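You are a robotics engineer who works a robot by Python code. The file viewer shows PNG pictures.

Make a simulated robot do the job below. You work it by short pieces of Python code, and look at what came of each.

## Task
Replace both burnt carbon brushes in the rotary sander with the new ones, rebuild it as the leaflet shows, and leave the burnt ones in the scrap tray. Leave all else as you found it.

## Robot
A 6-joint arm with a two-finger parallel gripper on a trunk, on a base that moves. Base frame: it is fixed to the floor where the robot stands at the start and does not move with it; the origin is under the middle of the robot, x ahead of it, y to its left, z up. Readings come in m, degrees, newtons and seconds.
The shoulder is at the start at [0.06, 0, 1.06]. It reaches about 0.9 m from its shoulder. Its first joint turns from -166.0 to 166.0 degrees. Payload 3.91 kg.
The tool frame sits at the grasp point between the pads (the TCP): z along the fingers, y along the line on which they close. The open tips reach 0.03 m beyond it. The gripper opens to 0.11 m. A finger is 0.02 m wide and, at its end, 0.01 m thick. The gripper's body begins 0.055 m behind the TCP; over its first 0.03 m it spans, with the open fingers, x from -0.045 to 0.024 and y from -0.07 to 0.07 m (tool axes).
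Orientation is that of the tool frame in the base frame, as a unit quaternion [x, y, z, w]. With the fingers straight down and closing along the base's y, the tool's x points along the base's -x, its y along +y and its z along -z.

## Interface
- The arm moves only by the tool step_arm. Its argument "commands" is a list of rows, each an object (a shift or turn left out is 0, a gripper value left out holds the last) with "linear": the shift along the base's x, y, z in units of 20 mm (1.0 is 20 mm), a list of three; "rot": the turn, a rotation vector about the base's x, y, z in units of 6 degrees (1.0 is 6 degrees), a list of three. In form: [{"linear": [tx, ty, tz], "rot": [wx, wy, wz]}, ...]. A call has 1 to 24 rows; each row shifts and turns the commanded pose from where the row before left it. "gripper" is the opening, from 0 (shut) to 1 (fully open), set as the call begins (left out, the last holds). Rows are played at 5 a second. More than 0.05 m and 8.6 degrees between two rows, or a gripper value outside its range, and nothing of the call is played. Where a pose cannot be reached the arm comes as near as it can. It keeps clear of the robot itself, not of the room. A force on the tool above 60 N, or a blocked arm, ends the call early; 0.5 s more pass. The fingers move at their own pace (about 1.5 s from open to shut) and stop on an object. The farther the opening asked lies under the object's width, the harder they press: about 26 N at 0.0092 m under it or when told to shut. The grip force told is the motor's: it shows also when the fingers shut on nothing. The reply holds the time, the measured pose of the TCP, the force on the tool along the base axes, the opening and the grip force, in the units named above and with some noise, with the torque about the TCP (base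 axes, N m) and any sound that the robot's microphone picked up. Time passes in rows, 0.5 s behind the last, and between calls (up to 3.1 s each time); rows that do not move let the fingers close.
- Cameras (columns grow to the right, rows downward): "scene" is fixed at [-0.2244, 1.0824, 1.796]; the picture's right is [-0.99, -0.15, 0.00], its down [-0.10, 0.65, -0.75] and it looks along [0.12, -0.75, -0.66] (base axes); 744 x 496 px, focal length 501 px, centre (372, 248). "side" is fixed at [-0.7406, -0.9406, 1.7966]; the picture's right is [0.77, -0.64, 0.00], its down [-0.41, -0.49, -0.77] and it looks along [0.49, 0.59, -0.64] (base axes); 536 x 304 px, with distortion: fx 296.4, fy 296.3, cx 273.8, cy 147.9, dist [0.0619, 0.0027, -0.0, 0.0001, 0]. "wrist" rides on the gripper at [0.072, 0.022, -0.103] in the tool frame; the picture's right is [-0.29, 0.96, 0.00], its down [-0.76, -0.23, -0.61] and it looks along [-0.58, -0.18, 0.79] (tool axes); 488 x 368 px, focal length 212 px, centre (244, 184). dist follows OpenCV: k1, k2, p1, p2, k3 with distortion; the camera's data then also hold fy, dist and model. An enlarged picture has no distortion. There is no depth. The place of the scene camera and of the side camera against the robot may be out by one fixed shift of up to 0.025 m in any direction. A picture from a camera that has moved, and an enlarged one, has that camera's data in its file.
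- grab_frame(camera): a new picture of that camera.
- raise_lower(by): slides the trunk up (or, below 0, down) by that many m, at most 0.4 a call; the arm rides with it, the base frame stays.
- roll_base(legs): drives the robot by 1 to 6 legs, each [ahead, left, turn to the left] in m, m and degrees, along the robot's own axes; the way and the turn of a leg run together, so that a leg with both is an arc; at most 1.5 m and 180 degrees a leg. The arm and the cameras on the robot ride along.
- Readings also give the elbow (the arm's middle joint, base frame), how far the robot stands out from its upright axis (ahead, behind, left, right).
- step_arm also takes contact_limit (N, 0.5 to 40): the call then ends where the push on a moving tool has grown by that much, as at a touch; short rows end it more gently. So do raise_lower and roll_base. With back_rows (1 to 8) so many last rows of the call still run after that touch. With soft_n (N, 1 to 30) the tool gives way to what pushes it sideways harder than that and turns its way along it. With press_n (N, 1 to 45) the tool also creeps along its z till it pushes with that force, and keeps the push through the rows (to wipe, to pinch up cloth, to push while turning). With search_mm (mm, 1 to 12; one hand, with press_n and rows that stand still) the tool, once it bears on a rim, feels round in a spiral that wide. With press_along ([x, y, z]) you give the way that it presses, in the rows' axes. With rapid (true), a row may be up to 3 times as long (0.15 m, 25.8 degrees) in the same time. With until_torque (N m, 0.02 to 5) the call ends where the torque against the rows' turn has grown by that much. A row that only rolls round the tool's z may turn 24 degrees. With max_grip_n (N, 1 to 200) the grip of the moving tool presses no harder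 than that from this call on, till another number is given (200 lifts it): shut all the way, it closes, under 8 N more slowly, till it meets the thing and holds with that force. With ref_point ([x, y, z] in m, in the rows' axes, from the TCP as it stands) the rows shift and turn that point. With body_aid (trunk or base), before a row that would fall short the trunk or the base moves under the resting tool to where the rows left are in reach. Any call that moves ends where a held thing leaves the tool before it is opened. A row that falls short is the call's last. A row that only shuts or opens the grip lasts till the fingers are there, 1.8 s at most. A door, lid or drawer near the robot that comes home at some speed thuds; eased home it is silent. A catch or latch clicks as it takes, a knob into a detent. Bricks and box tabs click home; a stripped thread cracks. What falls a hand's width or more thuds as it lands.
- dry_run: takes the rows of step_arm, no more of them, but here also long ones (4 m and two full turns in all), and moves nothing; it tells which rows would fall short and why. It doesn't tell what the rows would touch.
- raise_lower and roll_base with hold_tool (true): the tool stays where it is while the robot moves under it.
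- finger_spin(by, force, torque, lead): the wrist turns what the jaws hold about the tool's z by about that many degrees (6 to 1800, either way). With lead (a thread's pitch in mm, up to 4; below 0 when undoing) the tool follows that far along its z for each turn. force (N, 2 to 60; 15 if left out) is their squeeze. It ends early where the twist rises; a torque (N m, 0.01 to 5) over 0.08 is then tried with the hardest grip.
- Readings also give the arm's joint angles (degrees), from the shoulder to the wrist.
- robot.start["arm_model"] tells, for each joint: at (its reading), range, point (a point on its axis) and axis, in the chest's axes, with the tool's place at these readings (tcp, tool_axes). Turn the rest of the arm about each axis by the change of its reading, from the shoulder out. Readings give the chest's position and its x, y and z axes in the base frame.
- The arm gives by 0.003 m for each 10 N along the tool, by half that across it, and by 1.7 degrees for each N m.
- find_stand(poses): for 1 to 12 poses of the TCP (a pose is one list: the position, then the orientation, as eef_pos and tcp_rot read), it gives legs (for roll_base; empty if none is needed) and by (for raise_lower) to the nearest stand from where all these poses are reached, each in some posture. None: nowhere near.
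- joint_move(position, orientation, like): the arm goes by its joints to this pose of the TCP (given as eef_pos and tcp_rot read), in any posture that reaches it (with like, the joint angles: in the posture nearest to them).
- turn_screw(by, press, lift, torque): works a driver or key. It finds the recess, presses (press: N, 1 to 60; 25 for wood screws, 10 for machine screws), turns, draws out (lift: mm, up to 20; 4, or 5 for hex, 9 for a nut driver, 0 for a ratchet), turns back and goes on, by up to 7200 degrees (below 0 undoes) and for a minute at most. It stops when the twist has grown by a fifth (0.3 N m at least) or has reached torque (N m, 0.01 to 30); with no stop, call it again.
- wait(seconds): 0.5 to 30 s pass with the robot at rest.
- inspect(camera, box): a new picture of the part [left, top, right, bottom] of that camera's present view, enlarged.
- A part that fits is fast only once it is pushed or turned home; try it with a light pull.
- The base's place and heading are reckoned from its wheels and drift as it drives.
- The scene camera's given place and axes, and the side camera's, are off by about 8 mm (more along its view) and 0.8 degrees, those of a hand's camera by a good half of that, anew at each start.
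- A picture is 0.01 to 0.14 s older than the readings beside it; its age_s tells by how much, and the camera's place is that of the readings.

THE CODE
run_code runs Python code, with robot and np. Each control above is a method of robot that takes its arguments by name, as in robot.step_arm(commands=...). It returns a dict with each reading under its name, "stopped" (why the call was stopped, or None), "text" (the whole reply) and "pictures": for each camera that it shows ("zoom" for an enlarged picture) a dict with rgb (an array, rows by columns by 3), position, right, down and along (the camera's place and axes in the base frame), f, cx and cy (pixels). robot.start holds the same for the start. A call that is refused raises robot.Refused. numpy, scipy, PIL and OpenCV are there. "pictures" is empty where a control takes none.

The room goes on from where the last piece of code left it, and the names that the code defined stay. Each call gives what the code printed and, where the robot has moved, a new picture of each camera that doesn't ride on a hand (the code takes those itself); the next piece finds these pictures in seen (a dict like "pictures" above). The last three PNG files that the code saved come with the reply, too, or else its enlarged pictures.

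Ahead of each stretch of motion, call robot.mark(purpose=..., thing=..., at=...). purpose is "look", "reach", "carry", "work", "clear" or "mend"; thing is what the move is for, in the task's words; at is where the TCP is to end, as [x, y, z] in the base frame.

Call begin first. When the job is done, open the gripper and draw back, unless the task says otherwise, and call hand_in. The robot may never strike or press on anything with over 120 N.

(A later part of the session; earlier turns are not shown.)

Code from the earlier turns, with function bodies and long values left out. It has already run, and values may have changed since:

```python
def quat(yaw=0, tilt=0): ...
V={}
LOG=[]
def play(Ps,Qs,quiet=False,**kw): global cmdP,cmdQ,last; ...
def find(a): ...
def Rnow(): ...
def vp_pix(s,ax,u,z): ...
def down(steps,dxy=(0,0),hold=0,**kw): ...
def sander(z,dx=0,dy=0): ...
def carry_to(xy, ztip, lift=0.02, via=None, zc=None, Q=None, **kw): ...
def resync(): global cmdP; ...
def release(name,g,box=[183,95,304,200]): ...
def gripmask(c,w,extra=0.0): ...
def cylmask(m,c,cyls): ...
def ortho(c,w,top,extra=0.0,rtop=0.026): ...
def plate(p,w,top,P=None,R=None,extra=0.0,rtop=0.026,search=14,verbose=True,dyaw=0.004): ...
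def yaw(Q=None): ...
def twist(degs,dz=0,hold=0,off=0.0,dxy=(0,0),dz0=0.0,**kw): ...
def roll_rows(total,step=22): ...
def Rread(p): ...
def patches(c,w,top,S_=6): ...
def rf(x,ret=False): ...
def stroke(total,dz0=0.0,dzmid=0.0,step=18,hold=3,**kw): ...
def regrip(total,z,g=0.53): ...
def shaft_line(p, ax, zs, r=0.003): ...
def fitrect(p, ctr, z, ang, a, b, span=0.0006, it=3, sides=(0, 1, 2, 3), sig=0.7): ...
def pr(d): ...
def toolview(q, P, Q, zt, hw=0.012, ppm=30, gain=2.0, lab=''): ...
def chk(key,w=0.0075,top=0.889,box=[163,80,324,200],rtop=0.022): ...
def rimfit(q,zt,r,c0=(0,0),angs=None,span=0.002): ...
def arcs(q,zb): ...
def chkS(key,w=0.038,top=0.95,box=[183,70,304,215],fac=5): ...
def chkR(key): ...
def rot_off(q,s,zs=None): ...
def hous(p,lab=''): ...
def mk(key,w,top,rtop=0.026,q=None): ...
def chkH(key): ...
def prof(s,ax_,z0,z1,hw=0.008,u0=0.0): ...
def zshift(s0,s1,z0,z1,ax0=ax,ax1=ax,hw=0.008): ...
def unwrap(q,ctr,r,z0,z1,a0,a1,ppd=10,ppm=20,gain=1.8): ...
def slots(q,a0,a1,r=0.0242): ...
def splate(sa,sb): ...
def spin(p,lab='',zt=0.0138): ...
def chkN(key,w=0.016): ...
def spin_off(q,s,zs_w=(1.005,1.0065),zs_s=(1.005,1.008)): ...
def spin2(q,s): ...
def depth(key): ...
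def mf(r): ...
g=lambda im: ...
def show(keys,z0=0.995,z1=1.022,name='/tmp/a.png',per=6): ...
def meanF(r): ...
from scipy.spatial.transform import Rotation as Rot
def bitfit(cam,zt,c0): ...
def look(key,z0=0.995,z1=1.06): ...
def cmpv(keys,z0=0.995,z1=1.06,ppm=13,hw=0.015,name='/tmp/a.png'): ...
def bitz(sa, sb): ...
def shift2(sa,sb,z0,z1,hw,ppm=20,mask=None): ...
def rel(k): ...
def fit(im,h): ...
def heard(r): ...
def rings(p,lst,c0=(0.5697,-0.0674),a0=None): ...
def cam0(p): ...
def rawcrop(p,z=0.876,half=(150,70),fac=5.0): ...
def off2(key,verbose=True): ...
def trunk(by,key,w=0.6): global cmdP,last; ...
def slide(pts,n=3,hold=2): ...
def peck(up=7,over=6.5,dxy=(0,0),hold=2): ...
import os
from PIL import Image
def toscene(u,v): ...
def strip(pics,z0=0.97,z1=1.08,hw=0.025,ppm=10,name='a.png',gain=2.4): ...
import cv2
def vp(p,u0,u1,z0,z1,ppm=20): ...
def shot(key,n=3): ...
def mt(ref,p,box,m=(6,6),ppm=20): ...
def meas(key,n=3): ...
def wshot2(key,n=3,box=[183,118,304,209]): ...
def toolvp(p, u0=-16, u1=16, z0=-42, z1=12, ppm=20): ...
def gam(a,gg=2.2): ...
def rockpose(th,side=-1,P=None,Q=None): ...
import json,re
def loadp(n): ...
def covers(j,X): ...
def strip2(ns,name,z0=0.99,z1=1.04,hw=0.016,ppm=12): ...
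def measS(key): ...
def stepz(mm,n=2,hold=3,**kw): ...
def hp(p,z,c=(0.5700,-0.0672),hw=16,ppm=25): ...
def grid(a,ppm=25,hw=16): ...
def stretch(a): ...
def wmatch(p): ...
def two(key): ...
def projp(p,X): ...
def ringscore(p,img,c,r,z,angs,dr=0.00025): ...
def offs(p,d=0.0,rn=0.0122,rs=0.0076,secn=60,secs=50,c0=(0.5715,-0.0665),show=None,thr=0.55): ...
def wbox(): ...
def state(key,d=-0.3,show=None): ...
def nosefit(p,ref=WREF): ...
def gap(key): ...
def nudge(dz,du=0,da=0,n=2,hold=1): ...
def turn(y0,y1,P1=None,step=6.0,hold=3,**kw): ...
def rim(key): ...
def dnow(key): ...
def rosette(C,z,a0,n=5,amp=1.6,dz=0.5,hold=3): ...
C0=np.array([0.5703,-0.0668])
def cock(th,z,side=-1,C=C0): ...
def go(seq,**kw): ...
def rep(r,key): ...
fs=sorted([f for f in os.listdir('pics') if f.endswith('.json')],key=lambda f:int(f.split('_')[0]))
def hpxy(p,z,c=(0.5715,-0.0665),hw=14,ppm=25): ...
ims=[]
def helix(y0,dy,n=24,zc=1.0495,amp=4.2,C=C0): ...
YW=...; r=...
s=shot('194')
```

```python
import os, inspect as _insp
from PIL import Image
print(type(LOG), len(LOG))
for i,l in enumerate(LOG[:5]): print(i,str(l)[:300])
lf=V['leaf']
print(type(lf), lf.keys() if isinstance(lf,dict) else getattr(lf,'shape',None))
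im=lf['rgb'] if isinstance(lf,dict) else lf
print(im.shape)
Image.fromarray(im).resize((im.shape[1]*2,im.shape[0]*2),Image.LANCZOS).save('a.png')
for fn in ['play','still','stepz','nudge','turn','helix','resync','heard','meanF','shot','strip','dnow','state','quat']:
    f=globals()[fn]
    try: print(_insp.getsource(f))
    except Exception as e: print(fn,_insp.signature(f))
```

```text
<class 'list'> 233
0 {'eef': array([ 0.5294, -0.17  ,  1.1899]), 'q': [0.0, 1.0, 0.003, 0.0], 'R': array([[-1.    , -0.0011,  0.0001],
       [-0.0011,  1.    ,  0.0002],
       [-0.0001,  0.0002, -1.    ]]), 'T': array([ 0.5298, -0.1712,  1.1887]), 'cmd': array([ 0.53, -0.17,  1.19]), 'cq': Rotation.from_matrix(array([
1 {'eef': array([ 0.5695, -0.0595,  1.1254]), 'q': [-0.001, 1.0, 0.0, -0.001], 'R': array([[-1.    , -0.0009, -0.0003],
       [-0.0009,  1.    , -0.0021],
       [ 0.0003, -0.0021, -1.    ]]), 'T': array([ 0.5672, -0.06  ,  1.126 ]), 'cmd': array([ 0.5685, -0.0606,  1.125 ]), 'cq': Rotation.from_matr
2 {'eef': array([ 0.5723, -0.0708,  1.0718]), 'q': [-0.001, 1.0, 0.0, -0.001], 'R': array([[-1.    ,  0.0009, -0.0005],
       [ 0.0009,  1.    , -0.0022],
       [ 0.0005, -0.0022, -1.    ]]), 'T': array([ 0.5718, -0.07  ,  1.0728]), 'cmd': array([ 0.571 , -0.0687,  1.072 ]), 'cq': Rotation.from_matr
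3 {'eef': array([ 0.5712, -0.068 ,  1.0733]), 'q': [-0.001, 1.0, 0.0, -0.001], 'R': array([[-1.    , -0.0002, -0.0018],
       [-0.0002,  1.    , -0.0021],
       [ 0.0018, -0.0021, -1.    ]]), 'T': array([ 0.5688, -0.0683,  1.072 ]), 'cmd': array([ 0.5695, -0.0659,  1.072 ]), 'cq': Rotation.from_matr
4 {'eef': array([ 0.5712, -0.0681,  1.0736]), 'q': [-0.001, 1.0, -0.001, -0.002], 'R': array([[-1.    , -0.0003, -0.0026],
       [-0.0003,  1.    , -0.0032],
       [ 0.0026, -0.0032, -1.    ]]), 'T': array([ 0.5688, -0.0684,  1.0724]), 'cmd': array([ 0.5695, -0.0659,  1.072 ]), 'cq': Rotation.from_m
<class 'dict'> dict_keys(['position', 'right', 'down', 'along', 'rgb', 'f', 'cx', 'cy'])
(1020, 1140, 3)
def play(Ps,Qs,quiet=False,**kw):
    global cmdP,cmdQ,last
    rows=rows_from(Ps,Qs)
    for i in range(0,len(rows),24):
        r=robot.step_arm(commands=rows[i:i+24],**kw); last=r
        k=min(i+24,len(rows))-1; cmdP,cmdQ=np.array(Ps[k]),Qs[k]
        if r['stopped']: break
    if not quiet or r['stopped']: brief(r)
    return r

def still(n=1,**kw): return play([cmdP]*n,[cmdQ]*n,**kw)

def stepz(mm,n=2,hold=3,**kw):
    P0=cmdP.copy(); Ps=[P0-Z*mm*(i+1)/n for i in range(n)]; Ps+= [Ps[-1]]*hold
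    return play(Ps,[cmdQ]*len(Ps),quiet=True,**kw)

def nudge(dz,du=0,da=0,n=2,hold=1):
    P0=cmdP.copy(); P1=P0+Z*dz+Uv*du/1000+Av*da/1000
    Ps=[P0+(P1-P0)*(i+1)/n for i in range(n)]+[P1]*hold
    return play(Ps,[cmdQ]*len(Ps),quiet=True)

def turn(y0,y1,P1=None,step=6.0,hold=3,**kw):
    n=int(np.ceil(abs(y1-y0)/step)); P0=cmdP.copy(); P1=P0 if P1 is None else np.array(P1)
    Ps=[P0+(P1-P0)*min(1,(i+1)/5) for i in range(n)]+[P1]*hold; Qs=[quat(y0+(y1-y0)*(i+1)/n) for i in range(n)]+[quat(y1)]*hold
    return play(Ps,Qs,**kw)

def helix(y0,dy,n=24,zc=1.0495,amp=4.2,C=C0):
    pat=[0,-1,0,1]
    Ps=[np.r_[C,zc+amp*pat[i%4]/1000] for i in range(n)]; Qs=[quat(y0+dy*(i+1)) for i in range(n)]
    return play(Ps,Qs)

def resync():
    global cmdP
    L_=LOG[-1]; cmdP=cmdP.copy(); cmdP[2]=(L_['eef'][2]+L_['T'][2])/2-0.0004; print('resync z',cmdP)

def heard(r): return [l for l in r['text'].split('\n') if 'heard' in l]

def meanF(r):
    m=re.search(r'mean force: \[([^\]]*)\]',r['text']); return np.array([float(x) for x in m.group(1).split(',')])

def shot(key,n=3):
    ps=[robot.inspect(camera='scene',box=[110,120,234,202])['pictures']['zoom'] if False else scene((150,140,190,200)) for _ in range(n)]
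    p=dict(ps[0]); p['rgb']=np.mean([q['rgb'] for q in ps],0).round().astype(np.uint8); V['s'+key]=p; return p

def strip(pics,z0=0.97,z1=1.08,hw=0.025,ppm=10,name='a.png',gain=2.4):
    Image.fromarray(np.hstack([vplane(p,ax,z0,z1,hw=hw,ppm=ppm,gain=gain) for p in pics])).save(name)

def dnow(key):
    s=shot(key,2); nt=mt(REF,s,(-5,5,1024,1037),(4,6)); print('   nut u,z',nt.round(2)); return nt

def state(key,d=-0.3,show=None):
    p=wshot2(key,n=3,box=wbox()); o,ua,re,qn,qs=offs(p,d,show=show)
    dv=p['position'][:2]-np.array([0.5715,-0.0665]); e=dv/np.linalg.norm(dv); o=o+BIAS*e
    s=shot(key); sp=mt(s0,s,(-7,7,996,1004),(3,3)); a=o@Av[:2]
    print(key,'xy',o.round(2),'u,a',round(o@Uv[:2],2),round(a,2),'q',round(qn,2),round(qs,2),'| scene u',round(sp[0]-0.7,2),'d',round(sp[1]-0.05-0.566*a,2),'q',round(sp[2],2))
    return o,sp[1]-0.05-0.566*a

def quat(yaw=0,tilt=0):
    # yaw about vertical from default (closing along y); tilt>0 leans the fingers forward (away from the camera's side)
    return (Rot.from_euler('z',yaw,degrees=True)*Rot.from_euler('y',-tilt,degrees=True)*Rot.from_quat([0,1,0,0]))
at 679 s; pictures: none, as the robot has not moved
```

View /workdir/runs/start0/a.png

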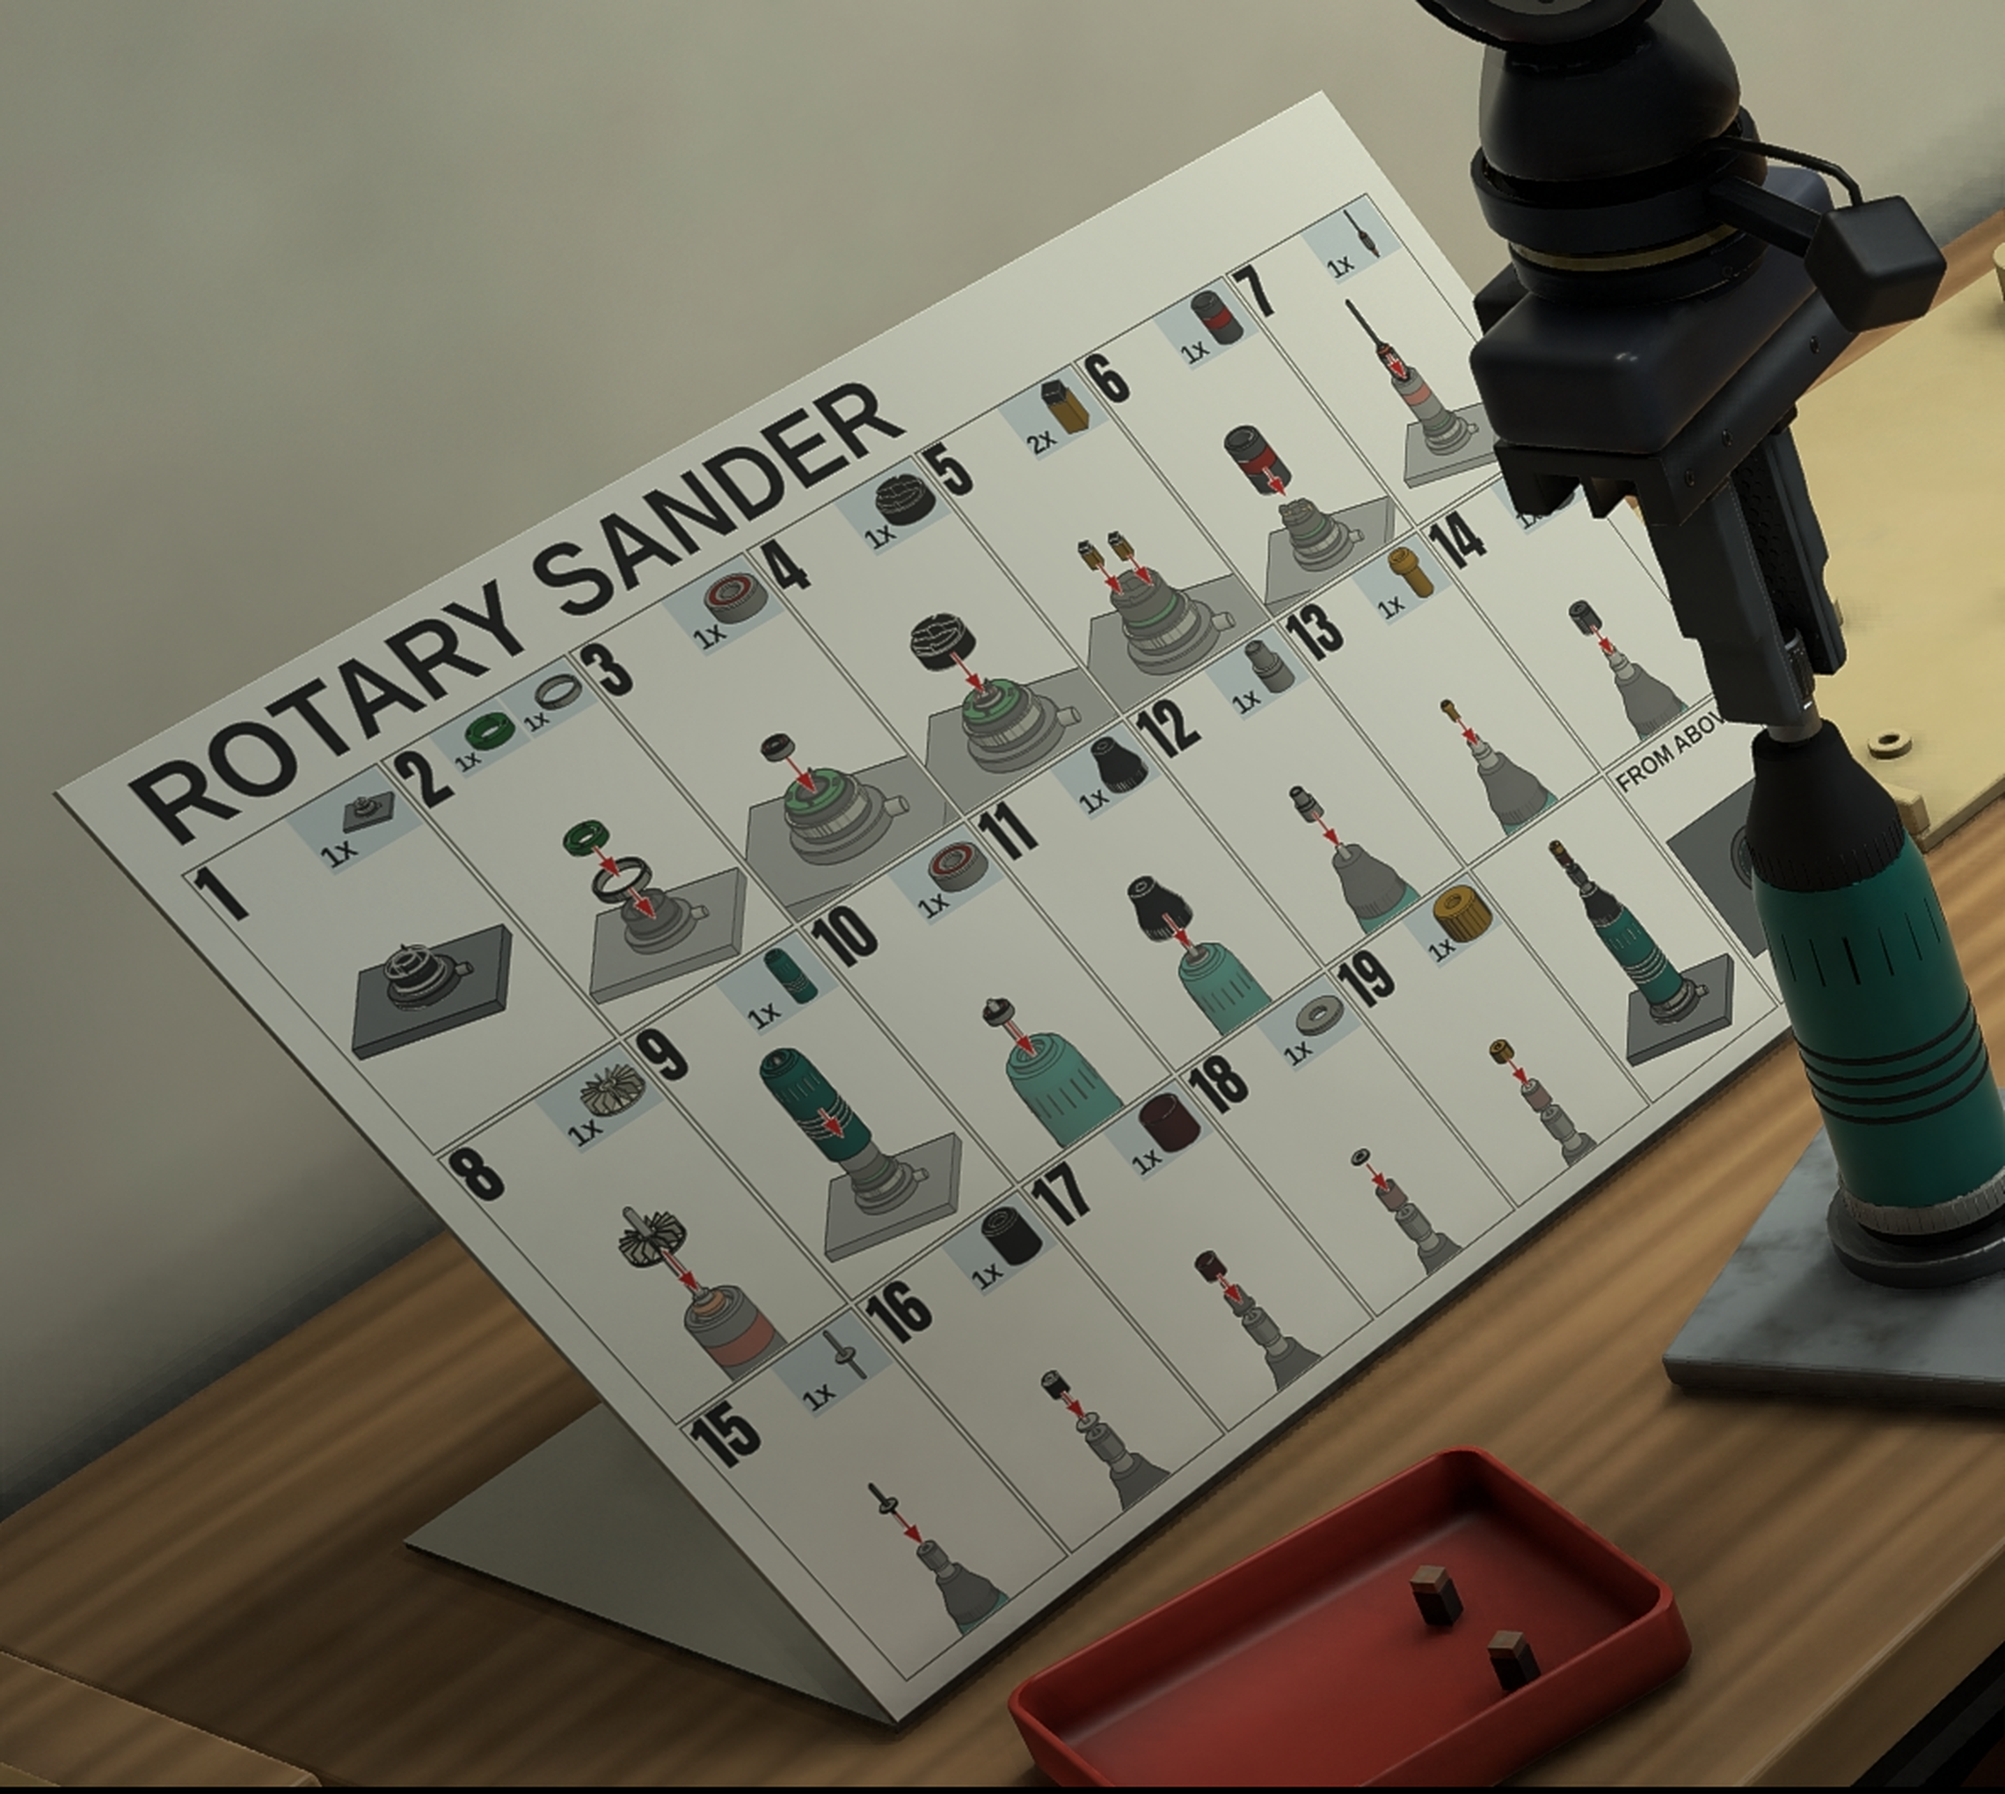

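```python
print(LOG[-1].keys())
def yawof(cq):
    m=(cq*Rot.from_quat([0,1,0,0]).inv()).as_euler('ZYX',degrees=True); return m
for i,l in enumerate(LOG):
    ex={k:(np.round(v,4).tolist() if isinstance(v,(list,np.ndarray,float)) else v) for k,v in l.items() if k not in('eef','q','R','T','cmd','cq','text','j','joints','chest')}
    print(i,np.round(l['cmd'],4).tolist(),yawof(l['cq']).round(0).tolist(),str(ex)[:120])
```

```text
.4, -0.3], 't': 327.1}
137 [0.5695, -0.0677, 1.0447] [0.0, 0.0, 0.0] {'F': [0.4, -0.8, 0.6], 't': 330.3}
138 [0.5698, -0.0673, 1.0449] [0.0, 0.0, 0.0] {'F': [-0.3, 0.3, -0.2], 't': 337.4}
139 [0.5698, -0.0673, 1.0518] [0.0, 0.0, 0.0] {'F': [0.3, -0.1, 0.1], 't': 339.1}
140 [0.5698, -0.0673, 1.0638] [0.0, 0.0, 0.0] {'F': [0.4, 0.2, -0.8], 't': 340.3}
141 [0.5701, -0.0673, 1.0352] [0.0, 0.0, 0.0] {'F': [-0.6, 0.6, 15.5], 't': 345.1}
142 [0.5701, -0.0673, 1.0457] [0.0, 0.0, 0.0] {'F': [-2.6, -0.2, 0.3], 't': 348.0}
143 [0.5689, -0.0671, 1.0457] [0.0, 0.0, 0.0] {'F': [0.0, 0.5, 0.0], 't': 349.7}
144 [0.5681, -0.0669, 1.0572] [0.0, 0.0, 0.0] {'F': [-0.1, -0.7, -0.1], 't': 351.0}
145 [0.5681, -0.0669, 1.0446] [0.0, 0.0, 0.0] {'F': [0.0, -0.1, 0.4], 't': 353.0}
146 [0.5681, -0.0669, 1.0446] [0.0, 0.0, 0.0] {'F': [1.1, 0.4, 0.1], 't': 353.8}
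147 [0.57, -0.0669, 1.0721] [0.0, 0.0, 0.0] {'F': [-0.9, 0.7, -0.3], 't': 355.1}
148 [0.57, -0.0669, 1.0721] [0.0, 0.0, 0.0] {'F': [0.8, 0.4, -0.1], 't': 355.9}
149 [0.5694, -0.0669, 1.0605] [0.0, 0.0, 0.0] {'F': [0.1, 0.4, 9.8], 't': 359.3}
150 [0.5694, -0.0669, 1.069] [0.0, 0.0, 0.0] {'F': [0.4, -0.5, 0.7], 't': 360.4}
151 [0.5694, -0.0669, 1.069] [0.0, 0.0, 0.0] {'F': [-0.6, -0.2, 0.4], 't': 361.2}
152 [0.57, -0.0677, 1.049] [0.0, 0.0, 0.0] {'F': [-0.1, -0.1, 0.8], 't': 362.5}
153 [0.57, -0.0677, 1.049] [0.0, 0.0, 0.0] {'F': [0.5, 0.5, 1.4], 't': 364.5}
154 [0.57, -0.0677, 1.0508] [0.0, 0.0, 0.0] {'F': [-0.1, 1.1, 0.4], 't': 366.4}
155 [0.57, -0.0677, 1.05] [0.0, 0.0, 0.0] {'F': [-0.2, 0.5, 0.6], 't': 367.2}
156 [0.57, -0.0673, 1.072] [0.0, 0.0, 0.0] {'F': [0.4, 0.4, 0.4], 't': 368.3}
157 [0.57, -0.0673, 1.072] [0.0, 0.0, 0.0] {'F': [-0.1, 0.0, 0.1], 't': 369.1}
158 [0.5696, -0.0673, 1.051] [0.0, 0.0, 0.0] {'F': [0.4, 0.8, 28.7], 't': 371.2}
159 [0.5696, -0.0673, 1.047] [0.0, 0.0, 0.0] {'F': [-0.9, -2.4, 33.6], 't': 372.3}
160 [0.5696, -0.0673, 1.069] [0.0, 0.0, 0.0] {'F': [0.0, 0.4, 0.1], 't': 373.6}
161 [0.5696, -0.0673, 1.069] [0.0, 0.0, 0.0] {'F': [-0.3, 0.4, 1.3], 't': 374.4}
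162 [0.5694, -0.0676, 1.049] [0.0, 0.0, 0.0] {'F': [0.0, -0.5, 0.1], 't': 375.7}
163 [0.5694, -0.0674, 1.049] [0.0, 0.0, 0.0] {'F': [-0.3, 0.1, 0.3], 't': 377.9}
164 [0.5704, -0.0669, 1.0497] [0.0, 0.0, 0.0] {'F': [0.3, 0.0, 0.8], 't': 381.0}
165 [0.5691, -0.0676, 1.0497] [-120.0, 0.0, 0.0] {'F': [-0.3, 0.4, 3.1], 't': 385.1}
166 [0.5691, -0.0676, 1.0521] [-120.0, 0.0, 0.0] {'F': [0.7, 1.5, -0.8], 't': 387.0}
167 [0.5707, -0.0671, 1.062] [0.0, 0.0, 0.0] {'F': [0.1, 0.2, 0.2], 't': 391.5}
168 [0.5713, -0.067, 1.0493] [0.0, 0.0, 0.0] {'F': [0.6, 1.0, -0.5], 't': 393.7}
169 [0.5713, -0.067, 1.0493] [0.0, 0.0, 0.0] {'F': [-0.2, 0.2, -1.0], 't': 394.3}
170 [0.5701, -0.0672, 1.0713] [0.0, 0.0, 0.0] {'F': [0.2, 0.0, 0.3], 't': 395.4}
171 [0.5701, -0.0672, 1.0713] [0.0, 0.0, 0.0] {'F': [-0.1, -0.1, -0.1], 't': 396.2}
172 [0.5701, -0.0672, 1.0558] [0.0, 0.0, 0.0] {'F': [-0.1, -0.6, 18.5], 't': 399.7}
173 [0.5701, -0.0672, 1.0688] [0.0, 0.0, 0.0] {'F': [-0.4, 0.1, -1.1], 't': 400.9}
174 [0.5701, -0.0672, 1.0688] [0.0, 0.0, 0.0] {'F': [0.0, -0.2, -0.2], 't': 401.7}
175 [0.5701, -0.067, 1.049] [0.0, 0.0, 0.0] {'F': [-0.2, -0.4, 1.1], 't': 403.4}
176 [0.5701, -0.0664, 1.049] [0.0, 0.0, 0.0] {'F': [0.3, -0.7, 0.3], 't': 406.0}
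177 [0.5701, -0.0664, 1.0515] [0.0, 0.0, 0.0] {'F': [0.1, -0.1, -0.3], 't': 408.1}
178 [0.5701, -0.0664, 1.0515] [0.0, 0.0, 0.0] {'F': [-0.8, 0.2, -0.2], 't': 408.7}
179 [0.6808, -0.4252, 0.905] [0.0, 0.0, 0.0] {'F': [0.6, -0.1, 0.2], 't': 412.7}
180 [0.6848, -0.4251, 0.8805] [0.0, 3.0, 0.0] {'F': [0.0, -0.1, 0.4], 't': 414.1}
181 [0.6851, -0.4258, 0.8805] [0.0, 3.0, 0.0] {'F': [-0.2, -0.7, -0.5], 't': 415.4}
182 [0.5694, -0.067, 1.0975] [0.0, 0.0, 0.0] {'F': [-0.4, -0.3, 0.2], 't': 420.5}
183 [0.5708, -0.0665, 1.0925] [0.0, 0.0, 0.0] {'F': [-0.3, -0.2, -0.2], 't': 421.6}
184 [0.5705, -0.0662, 1.0772] [0.0, 0.0, 0.0] {'F': [0.5, -0.1, 2.2], 't': 424.8}
185 [0.5716, -0.0656, 1.0708] [-127.0, 0.0, 0.0] {'F': [0.0, -0.4, 8.5], 't': 439.0}
186 [0.5706, -0.0665, 1.0723] [29.0, 0.0, 0.0] {'F': [0.1, -0.1, 6.3], 't': 443.5}
187 [0.5719, -0.0661, 1.0723] [-175.0, 0.0, 0.0] {'F': [-0.9, 0.4, 6.0], 't': 448.2}
188 [0.5711, -0.0661, 1.078] [-175.0, 0.0, 0.0] {'F': [-1.2, -0.3, -0.2], 't': 450.5}
189 [0.5711, -0.0661, 1.0765] [-175.0, 0.0, 0.0] {'F': [-1.4, -0.7, 1.7], 't': 451.2}
190 [0.5711, -0.0661, 1.0765] [-175.0, 0.0, 0.0] {'F': [0.3, -0.4, -0.3], 't': 451.8}
191 [0.5711, -0.0661, 1.0765] [-175.0, 0.0, 0.0] {'F': [-0.6, 0.3, -0.2], 't': 452.6}
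192 [0.5705, -0.0667, 1.0765] [-175.0, 0.0, 0.0] {'F': [-0.4, 0.3, -0.3], 't': 453.5}
193 [0.5707, -0.0673, 1.0765] [-175.0, 0.0, 0.0] {'F': [-0.4, 0.7, -0.1], 't': 454.4}
194 [0.5737, -0.067, 1.0744] [-175.0, 0.0, 0.0] {'F': [-1.1, -0.2, 1.1], 't': 465.0}
195 [0.5699, -0.067, 1.0744] [-175.0, 0.0, 0.0] {'F': [0.3, -0.3, -0.5], 't': 466.9}
196 [0.5706, -0.0672, 1.0694] [-175.0, 0.0, 0.0] {'F': [0.7, -0.1, 11.3], 't': 473.7}
197 [0.57, -0.0672, 1.039] [125.0, 0.0, 0.0] {'F': [-0.6, 0.0, 0.6], 't': 477.5}
198 [0.5695, -0.0675, 1.032] [125.0, 0.0, 0.0] {'F': [-0.4, -0.6, 0.0], 't': 480.1}
199 [0.5701, -0.0671, 1.0299] [125.0, 0.0, 0.0] {'F': [-2.6, -0.5, 10.6], 't': 481.7}
200 [0.5701, -0.0671, 1.0239] [125.0, 0.0, 0.0] {'F': [-1.2, 0.0, 21.7], 't': 483.0}
201 [0.5701, -0.0671, 1.0239] [125.0, 0.0, 0.0] {'F': [-1.2, -0.1, 19.7], 't': 484.2}
202 [0.5715, -0.0662, 1.0245] [125.0, -0.0, 3.0] {'F': [-1.3, -0.9, 22.5], 't': 487.3}
203 [0.5715, -0.0662, 1.0285] [125.0, -0.0, 3.0] {'F': [-2.4, -1.5, 13.7], 't': 491.0}
204 [0.5701, -0.0671, 1.0279] [125.0, 0.0, 0.0] {'F': [-2.9, -4.0, 12.9], 't': 493.7}
205 [0.5702, -0.067, 1.06] [125.0, 0.0, 0.0] {'F': [0.3, 0.4, -0.6], 't': 496.0}
206 [0.5698, -0.067, 1.0375] [125.0, 0.0, 0.0] {'F': [-0.7, -0.2, 0.6], 't': 498.2}
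207 [0.5703, -0.0666, 1.108] [125.0, 0.0, 0.0] {'F': [-0.2, 0.2, 0.2], 't': 500.4}
208 [0.5703, -0.0666, 1.102] [125.0, 0.0, 0.0] {'F': [1.0, 0.1, 0.2], 't': 502.2}
209 [0.5702, -0.0671, 1.0525] [125.0, 0.0, 0.0] {'F': [-0.3, -0.4, -0.6], 't': 510.2}
210 [0.5702, -0.0671, 1.0525] [125.0, 0.0, 0.0] {'F': [-0.1, 0.0, -0.1], 't': 511.5}
211 [0.5703, -0.0672, 1.0595] [125.0, 0.0, 0.0] {'F': [1.0, 0.1, 0.2], 't': 515.8}
212 [0.5697, -0.0663, 1.0572] [125.0, 0.0, 0.0] {'F': [0.9, -0.1, -0.2], 't': 517.1}
213 [0.5697, -0.0663, 1.0572] [125.0, 0.0, 0.0] {'F': [-0.3, 0.1, 0.0], 't': 518.1}
214 [0.5702, -0.0669, 1.054] [125.0, 0.0, 0.0] {'F': [-0.4, 0.2, 1.5], 't': 519.6}
215 [0.5698, -0.0665, 1.056] [125.0, 0.0, 0.0] {'F': [0.1, 0.2, -1.3], 't': 527.4}
216 [0.5701, -0.067, 1.036] [125.0, 0.0, 0.0] {'F': [0.9, -0.3, -0.7], 't': 530.0}
217 [0.5695, -0.0674, 1.0346] [125.0, 0.0, 0.0] {'F': [-0.3, -0.1, 0.0], 't': 531.8}
218 [0.5716, -0.0664, 1.0305] [125.0, -0.0, 4.0] {'F': [-3.2, -0.1, 10.0], 't': 534.1}
219 [0.5703, -0.0668, 1.0311] [5.0, 0.0, 0.0] {'F': [0.8, 0.5, 5.2], 't': 547.6}
220 [0.5713, -0.0661, 1.0311] [-55.0, 0.0, 0.0] {'F': [1.0, -1.0, 2.9], 't': 550.3}
221 [0.571, -0.0663, 1.0311] [-128.0, 0.0, 0.0] {'F': [-2.4, -1.5, 7.5], 't': 553.6}
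222 [0.5705, -0.0668, 1.0385] [-55.0, 0.0, 0.0] {'F': [0.6, -0.1, -0.2], 't': 556.7}
223 [0.5706, -0.0666, 1.0555] [-55.0, 0.0, 0.0] {'F': [0.3, -0.3, 0.6], 't': 573.7}
224 [0.5706, -0.0666, 1.0455] [-55.0, 0.0, 0.0] {'F': [-0.7, -0.5, 9.0], 't': 575.4}
225 [0.5703, -0.0669, 1.0495] [35.0, 0.0, 0.0] {'F': [-0.4, 0.1, 0.2], 't': 580.1}
226 [0.5659, -0.0694, 1.063] [-55.0, 0.0, 0.0] {'F': [-0.1, -0.5, -1.3], 't': 623.6}
227 [0.5656, -0.0696, 1.0584] [-55.0, 0.0, 0.0] {'F': [0.3, 1.1, 1.6], 't': 625.1}
228 [0.5705, -0.0666, 1.0512] [-55.0, 0.0, 0.0] {'F': [-0.3, -0.4, -0.9], 't': 637.2}
229 [0.5703, -0.0668, 1.049] [-55.0, 0.0, 0.0] {'F': [-0.3, 0.4, 2.6], 't': 641.9}
230 [0.5703, -0.0668, 1.0484] [-55.0, 0.0, 0.0] {'F': [1.0, 0.1, -0.5], 't': 646.6}
231 [0.5703, -0.0668, 1.0537] [67.0, 0.0, 0.0] {'F': [0.4, 0.0, -1.6], 't': 673.4}
232 [0.5703, -0.0668, 1.0537] [-170.0, 0.0, 0.0] {'F': [0.2, 0.3, -0.5], 't': 678.6}
at 679 s; pictures: none, as the robot has not moved
```

```python
for i,l in enumerate(LOG[:138]):
    print(i,l['t'],np.round(l['cmd']*1000,1).tolist(),round(l['eef'][2]*1000,1),yawof(l['cq']).round(0).astype(int).tolist(),l['F'])
```

```text
2 [575.0, -416.0, 865.0] 867.6 [0, 0, 0] [-0.7, 0.4, -0.4]
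19 40.9 [575.0, -416.0, 855.3] 862.7 [0, 0, 0] [-0.3, -0.6, -0.8]
20 41.5 [575.0, -416.0, 861.7] 860.9 [0, 0, 0] [-0.5, -0.1, -0.5]
21 46.2 [570.0, -66.3, 999.1] 1000.5 [0, 0, 0] [-0.5, -0.2, 0.3]
22 47.5 [570.0, -65.9, 965.6] 967.1 [0, 0, 0] [0.3, 0.8, -0.1]
23 48.9 [570.0, -65.9, 965.6] 965.5 [0, 0, 0] [2.0, -3.4, -0.4]
24 50.9 [570.1, -66.6, 974.6] 965.6 [0, 0, 0] [-0.1, -0.4, 0.2]
25 53.5 [570.1, -66.6, 977.6] 977.4 [0, 0, 0] [0.0, -0.1, -22.0]
26 56.0 [570.1, -66.6, 965.6] 966.3 [0, 0, 0] [-0.3, -0.1, -22.3]
27 58.0 [570.1, -66.6, 958.2] 966.3 [0, 0, 0] [-0.2, 1.0, -20.8]
28 59.5 [570.1, -66.6, 958.1] 966.3 [0, 0, 0] [2.7, 0.2, 1.1]
29 62.4 [570.1, -66.6, 958.1] 966.3 [6, 0, 0] [3.0, 1.3, 2.1]
30 64.9 [570.6, -66.8, 958.1] 966.4 [36, 0, 0] [-2.1, 0.1, 2.9]
31 68.2 [571.9, -67.0, 960.8] 967.6 [126, 0, 0] [-2.2, -2.8, -2.2]
32 70.7 [571.8, -66.6, 962.3] 967.9 [-174, 0, 0] [-0.8, 0.8, -5.6]
33 76.2 [570.9, -66.6, 966.2] 967.8 [-126, 0, 0] [0.2, -0.1, -0.5]
34 77.1 [570.2, -67.6, 966.2] 967.5 [-126, 0, 0] [2.3, 0.6, 2.4]
35 81.8 [570.2, -67.6, 968.7] 969.2 [180, 0, 0] [-0.3, 0.2, -0.6]
36 83.1 [570.2, -67.6, 970.7] 969.2 [180, 0, 0] [-0.4, -0.7, -6.1]
37 87.8 [570.2, -67.6, 968.4] 968.7 [-126, 0, 0] [0.3, 0.7, -0.8]
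38 88.8 [570.2, -67.6, 968.4] 968.3 [-126, 0, 0] [-2.8, 1.3, -0.6]
39 93.5 [570.2, -67.6, 972.2] 971.7 [180, 0, 0] [0.1, -0.2, -1.5]
40 95.7 [570.2, -67.6, 997.2] 997.8 [180, 0, 0] [0.5, 0.1, -0.6]
41 98.4 [570.2, -67.6, 1139.2] 1140.3 [180, 0, 0] [-0.3, 0.5, -0.8]
42 103.7 [415.0, -600.0, 932.0] 931.4 [110, 0, 0] [0.5, -0.4, -0.9]
43 105.5 [415.0, -600.0, 922.3] 926.1 [110, 0, 0] [-0.5, 0.1, -0.3]
44 106.1 [415.0, -600.0, 925.5] 926.8 [110, 0, 0] [0.3, 0.0, 0.0]
45 113.8 [563.6, -64.6, 1012.8] 1013.4 [-24, -25, 0] [0.6, 0.2, -0.1]
46 116.0 [563.2, -65.3, 1012.8] 1013.7 [-24, -25, 0] [0.2, -0.1, 0.4]
47 118.0 [563.2, -65.3, 1027.8] 1029.4 [-24, -25, 0] [0.5, 0.2, -1.8]
48 120.2 [563.2, -65.3, 1109.8] 1112.6 [-24, -25, 0] [-0.5, 0.1, -1.7]
49 125.8 [779.3, -615.6, 1013.5] 1013.4 [-24, -25, 0] [-0.3, -0.4, -1.6]
50 129.6 [780.3, -615.8, 973.2] 975.1 [-24, -25, 0] [-0.1, 0.5, -0.4]
51 130.5 [780.3, -615.8, 974.7] 975.6 [-24, -25, 0] [0.1, 0.1, 0.6]
52 136.1 [569.4, -67.5, 937.0] 937.7 [0, 0, 0] [0.5, 0.6, 0.4]
53 137.5 [569.4, -67.5, 937.0] 936.7 [0, 0, 0] [0.1, 0.4, 0.2]
54 139.7 [569.4, -67.5, 948.0] 948.3 [0, 0, 0] [-0.5, 0.9, -1.6]
55 140.6 [569.4, -67.5, 970.0] 969.3 [0, 0, 0] [0.5, -0.2, -1.4]
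56 143.1 [530.0, -260.0, 882.0] 882.4 [0, 0, 0] [0.4, 0.6, -2.4]
57 145.2 [530.0, -260.0, 873.3] 877.1 [0, 0, 0] [-0.1, 0.2, -0.9]
58 145.9 [530.0, -260.0, 876.7] 877.0 [0, 0, 0] [0.8, 0.3, -0.1]
59 150.0 [569.0, -56.5, 935.0] 934.4 [92, 0, 0] [-1.1, -0.2, 1.2]
60 151.3 [570.8, -58.1, 915.4] 915.6 [93, 0, 0] [0.4, 0.2, -0.8]
61 152.3 [570.8, -58.1, 915.4] 915.8 [93, 0, 0] [0.8, 0.2, -0.3]
62 153.4 [570.4, -56.7, 915.1] 915.5 [93, 0, 0] [0.1, 0.6, 0.3]
63 155.4 [570.4, -56.7, 929.1] 927.6 [93, 0, 0] [-0.4, 0.2, -0.6]
64 157.9 [604.0, 130.0, 868.0] 868.0 [93, 0, 0] [0.8, -0.1, 0.0]
65 159.5 [604.0, 130.0, 858.3] 864.9 [93, 0, 0] [-0.6, 0.5, 0.5]
66 160.1 [604.0, 130.0, 863.5] 863.4 [93, 0, 0] [-0.1, -0.1, 0.7]
67 163.3 [571.5, -78.6, 917.5] 918.8 [93, 0, 0] [-0.1, 0.5, 0.0]
68 164.0 [571.6, -78.5, 915.2] 915.9 [93, 0, 0] [0.3, 0.1, -0.2]
69 164.9 [571.6, -78.5, 915.2] 916.2 [93, 0, 0] [-0.1, -0.3, -0.3]
70 166.1 [571.6, -78.5, 929.2] 931.0 [93, 0, 0] [0.2, 1.1, 0.8]
71 168.8 [639.0, 110.0, 868.0] 868.1 [93, 0, 0] [-0.9, 0.0, 0.1]
72 170.2 [639.0, 110.0, 863.3] 865.5 [93, 0, 0] [0.8, 1.0, -0.5]
73 170.8 [639.0, 110.0, 864.3] 865.2 [93, 0, 0] [0.4, -1.6, 0.7]
74 176.3 [664.6, -493.1, 882.0] 881.7 [-7, 0, 0] [-0.6, 0.3, -0.1]
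75 177.2 [665.8, -492.6, 868.0] 869.5 [-7, 0, 0] [-0.6, 0.9, 0.3]
76 178.2 [665.8, -492.6, 868.0] 868.8 [-7, 0, 0] [-0.5, 0.5, 1.2]
77 183.7 [570.4, -56.7, 929.0] 929.5 [93, 0, 0] [-0.6, -0.2, 0.0]
78 184.4 [568.5, -56.3, 927.0] 927.6 [93, 0, 0] [-0.3, -0.7, -0.2]
79 185.8 [569.4, -57.2, 923.0] 925.2 [93, 0, 0] [0.3, 0.2, -0.3]
80 187.4 [570.2, -57.1, 914.7] 915.5 [93, 0, 0] [0.6, -0.9, 0.6]
81 188.7 [570.1, -56.5, 913.4] 915.5 [93, 0, 0] [0.4, -0.7, -0.4]
82 189.2 [570.1, -55.8, 916.0] 917.9 [93, 0, 0] [-0.2, 0.3, 0.7]
83 189.8 [570.1, -55.8, 916.0] 918.0 [93, 0, 0] [-0.5, -0.3, 0.1]
84 195.2 [704.3, -686.8, 882.0] 883.1 [108, 0, 0] [-0.5, 0.4, 0.1]
85 196.8 [705.9, -686.8, 870.3] 871.3 [108, 0, 0] [0.5, 0.0, 0.7]
86 197.9 [705.9, -686.8, 870.2] 871.6 [108, 0, 0] [-0.2, 1.1, 0.1]
87 199.2 [703.9, -682.8, 891.2] 894.5 [108, 0, 0] [-0.7, 0.4, 0.7]
88 204.6 [570.7, -78.3, 931.7] 934.1 [93, 0, 0] [0.0, 0.3, -1.0]
89 205.3 [571.3, -77.1, 927.5] 929.2 [93, 0, 0] [0.5, -1.4, 0.1]
90 207.4 [571.0, -77.4, 916.3] 919.5 [93, 0, 0] [-0.7, -0.6, 0.4]
91 208.0 [571.0, -77.4, 916.3] 919.7 [93, 0, 0] [0.4, -0.7, -0.4]
92 212.2 [530.0, -260.0, 876.7] 878.3 [0, 0, 0] [0.4, -0.9, -0.4]
93 213.0 [530.0, -260.0, 876.7] 878.8 [0, 0, 0] [-0.1, 0.6, 2.2]
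94 215.9 [569.4, -67.5, 953.0] 955.2 [0, 0, 0] [-0.3, 0.2, -1.1]
95 217.1 [568.6, -66.0, 942.0] 942.1 [0, 0, 0] [0.7, 0.3, -1.7]
96 218.6 [569.4, -66.6, 936.2] 938.3 [0, 0, 0] [-0.3, 1.0, 1.3]
97 219.2 [569.4, -66.6, 936.2] 937.3 [0, 0, 0] [0.6, -0.3, -0.2]
98 224.4 [780.3, -615.8, 974.7] 978.1 [-24, -25, 0] [0.0, -0.5, 0.4]
99 225.7 [780.7, -614.9, 973.2] 975.7 [-24, -25, 0] [-0.6, -0.2, 0.3]
100 227.2 [780.7, -614.9, 1015.2] 1017.8 [-24, -25, 0] [0.5, 0.0, -1.5]
101 232.7 [563.2, -65.3, 1090.0] 1091.2 [-24, -25, 0] [0.2, 0.1, -2.3]
102 235.7 [563.9, -64.7, 1035.0] 1037.2 [-24, -25, 0] [-0.2, 0.0, -2.1]
103 238.5 [563.9, -64.7, 1010.2] 1014.4 [-24, -25, 0] [0.9, -0.5, -1.0]
104 239.6 [563.9, -64.7, 1013.7] 1013.9 [-24, -25, 0] [0.5, -0.4, -0.3]
105 245.2 [415.0, -600.0, 1000.0] 1001.7 [110, 0, 0] [0.1, -0.5, -0.5]
106 246.7 [414.5, -600.0, 925.5] 925.0 [110, 0, 0] [0.5, 0.8, -0.4]
107 248.0 [413.9, -600.2, 925.5] 924.9 [110, 0, 0] [-1.6, 0.0, 1.0]
108 253.8 [569.0, -66.8, 1068.5] 1068.0 [178, 0, 0] [0.8, 0.3, -0.6]
109 256.5 [568.5, -67.8, 1024.0] 1024.4 [178, 0, 0] [-0.3, -0.1, -1.5]
110 261.8 [569.1, -67.9, 967.3] 968.4 [178, 0, 0] [-1.2, 2.3, -1.2]
111 266.9 [570.7, -67.8, 966.2] 968.3 [-8, 0, 0] [-0.2, 3.2, -0.7]
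112 270.7 [569.2, -67.9, 965.2] 965.8 [-130, 0, 0] [-0.3, -2.2, -2.9]
113 275.3 [569.7, -67.5, 965.0] 968.6 [-176, 0, 0] [0.3, -0.7, 0.4]
114 276.7 [570.0, -67.0, 965.0] 968.4 [-176, 0, 0] [0.4, 0.1, -0.8]
115 280.1 [570.0, -67.0, 964.2] 966.8 [-16, 0, 0] [-2.4, 0.0, 1.7]
116 283.7 [569.8, -67.0, 963.8] 965.8 [-128, 0, 0] [0.4, 0.5, 0.3]
117 286.9 [569.8, -67.0, 963.8] 967.2 [42, 0, 0] [-0.2, 0.5, 0.2]
118 288.3 [569.5, -66.6, 963.8] 966.2 [42, 0, 0] [-3.1, 0.9, -0.2]
119 293.3 [569.5, -66.6, 963.5] 965.8 [-47, 0, 0] [-1.6, -2.7, -0.3]
120 295.0 [569.5, -66.8, 963.5] 965.8 [-109, 0, 0] [0.2, -0.2, -0.2]
121 296.7 [569.5, -66.8, 963.5] 965.7 [-64, 0, 0] [2.0, -3.1, 2.8]
122 297.9 [569.8, -67.0, 963.5] 965.7 [-79, 0, 0] [0.9, 1.1, -0.1]
123 298.5 [570.0, -67.8, 965.3] 965.9 [-64, 0, 0] [0.0, 0.5, 0.6]
124 303.5 [575.0, -416.0, 862.7] 864.3 [0, 0, 0] [-0.6, 0.4, -0.3]
125 304.2 [575.1, -414.5, 860.5] 861.5 [0, 0, 0] [-0.8, 0.5, -0.3]
126 305.4 [575.3, -415.7, 860.5] 862.6 [0, 0, 0] [0.2, -0.3, -0.1]
127 309.5 [569.3, -66.8, 1062.0] 1064.5 [0, 0, 0] [-0.1, 0.1, -1.3]
128 310.3 [568.3, -68.0, 1057.2] 1058.1 [0, 0, 0] [-0.1, -0.2, -0.5]
129 313.5 [568.1, -67.9, 1041.4] 1047.5 [0, 0, 0] [0.3, -0.6, 9.0]
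130 315.6 [568.6, -67.7, 1050.7] 1052.8 [0, 0, 0] [0.2, 0.2, -0.3]
131 316.9 [569.7, -66.9, 1057.2] 1059.7 [0, 0, 0] [-0.1, -0.3, 0.3]
132 318.4 [570.4, -66.8, 1046.9] 1048.7 [0, 0, 0] [-0.3, 0.1, -0.1]
133 321.0 [570.1, -66.2, 1038.9] 1047.2 [0, 0, 0] [0.1, -0.3, 15.4]
134 322.3 [568.7, -67.6, 1040.9] 1047.4 [0, 0, 0] [0.1, -0.4, 10.5]
135 324.4 [568.9, -67.3, 1047.6] 1050.5 [0, 0, 0] [0.3, -0.6, -1.5]
136 327.1 [569.9, -67.4, 1057.4] 1058.5 [0, 0, 0] [0.2, 0.4, -0.3]
137 330.3 [569.5, -67.7, 1044.7] 1049.3 [0, 0, 0] [0.4, -0.8, 0.6]
at 679 s; pictures: none, as the robot has not moved
```

```python
for i,l in enumerate(LOG[:21]):
    print(i,l['t'],np.round(l['cmd']*1000,1).tolist(),round(l['eef'][2]*1000,1),round(l['T'][2]*1000,1),yawof(l['cq']).round(0).astype(int).tolist(),l['F'])
ks=[k for k in V if k[0] in 'vq' and k[1:].isdigit() and int(k[1:])<36]
print([(k,V[k]['rgb'].shape[:2]) for k in ks])
from PIL import ImageDraw
def sheet(ks,name,w=400,h=330,cols=5):
    rows=(len(ks)+cols-1)//cols; S_=Image.new('RGB',(w*cols,h*rows))
    for i,k in enumerate(ks):
        im=Image.fromarray(V[k]['rgb']); im.thumbnail((w,h)); d=ImageDraw.Draw(im); d.text((4,4),k,fill=(255,255,0)); S_.paste(im,((i%cols)*w,(i//cols)*h))
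    S_.save(name)
sheet(ks[:25],'a.png')
```

```text
0 5.2 [530.0, -170.0, 1190.0] 1189.9 1188.7 [0, 0, 0] [0.1, -0.3, 0.1]
1 6.8 [568.5, -60.6, 1125.0] 1125.4 1126.0 [0, 0, 0] [0.8, 1.4, 0.0]
2 8.5 [571.0, -68.7, 1072.0] 1071.8 1072.8 [0, 0, 0] [-0.3, 0.9, -0.7]
3 9.4 [569.5, -65.9, 1072.0] 1073.3 1072.0 [0, 0, 0] [0.4, 0.3, -0.2]
4 10.5 [569.5, -65.9, 1072.0] 1073.6 1072.4 [0, 0, 0] [0.0, -0.2, 0.5]
5 11.4 [569.5, -65.9, 1077.0] 1077.8 1078.0 [0, 0, 0] [0.7, -0.3, -1.4]
6 13.8 [569.5, -65.9, 1082.0] 1083.7 1082.1 [0, 0, 0] [0.0, 0.6, -0.1]
7 15.2 [569.5, -65.9, 1086.0] 1087.4 1087.3 [0, 0, 0] [-0.2, -0.1, -0.8]
8 16.8 [569.5, -65.9, 1114.0] 1114.3 1113.8 [0, 0, 0] [-0.5, -0.3, -0.2]
9 21.1 [682.0, -429.1, 909.0] 908.6 909.2 [0, 0, 0] [1.0, 0.2, -0.2]
10 22.0 [680.3, -425.3, 904.8] 905.4 904.0 [0, 0, 0] [-1.2, 0.4, 0.2]
11 24.1 [680.8, -425.2, 888.1] 889.6 888.8 [0, 0, 0] [0.6, -0.9, 1.1]
12 24.6 [680.8, -425.2, 888.1] 888.4 888.6 [0, 0, 0] [0.2, -0.8, 0.3]
13 29.5 [570.0, -66.3, 1048.1] 1049.0 1049.0 [0, 0, 0] [-0.2, -0.2, 0.1]
14 30.7 [570.0, -66.6, 1048.1] 1047.9 1047.4 [0, 0, 0] [0.2, 0.4, -0.1]
15 32.5 [570.0, -66.6, 1055.1] 1053.9 1053.8 [0, 0, 0] [0.7, -0.2, -5.2]
16 33.9 [570.0, -66.6, 1057.1] 1058.6 1056.8 [0, 0, 0] [-0.6, 0.0, 0.3]
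17 34.9 [570.0, -66.6, 1069.1] 1069.7 1069.3 [0, 0, 0] [-0.4, 0.1, 0.1]
18 39.2 [575.0, -416.0, 865.0] 867.6 866.7 [0, 0, 0] [-0.7, 0.4, -0.4]
19 40.9 [575.0, -416.0, 855.3] 862.7 861.6 [0, 0, 0] [-0.3, -0.6, -0.8]
20 41.5 [575.0, -416.0, 861.7] 860.9 861.5 [0, 0, 0] [-0.5, -0.1, -0.5]
[('v1', (1120, 1952)), ('v2', (1120, 1952)), ('v3', (1120, 1952)), ('v4', (1120, 1952)), ('v5', (1120, 1952)), ('v6', (1104, 1464)), ('v7', (1104, 1464)), ('v8', (1120, 1952)), ('q8', (510, 486)), ('q9', (510, 486)), ('q10', (510, 486)), ('v11', (1104, 1464)), ('v12', (1104, 1464)), ('v13', (1104, 1464)), ('v14', (1104, 1952)), ('v15', (736, 976)), ('v16', (1104, 976)), ('v17', (1104, 976)), ('v18', (1104, 1952)), ('v19', (1104, 1952)), ('v20', (1104, 976)), ('v21', (1104, 976)), ('v22', (1120, 1952)), ('v23', (1104, 1464)), ('v24', (1104, 1464)), ('v25', (1120, 1952)), ('v26', (1120, 1952)), ('v27', (1104, 976)), ('v28', (1104, 976)), ('v29', (1104, 976)), ('q29', (450, 486)), ('v30', (1104, 976)), ('q30', (450, 486)), ('v31', (1104, 976)), ('v32', (1104, 976)), ('v33', (1104, 976)), ('v34', (1104, 976)), ('q34', (540, 486)), ('v35', (1120, 1952))]
at 679 s; pictures: a.png
```

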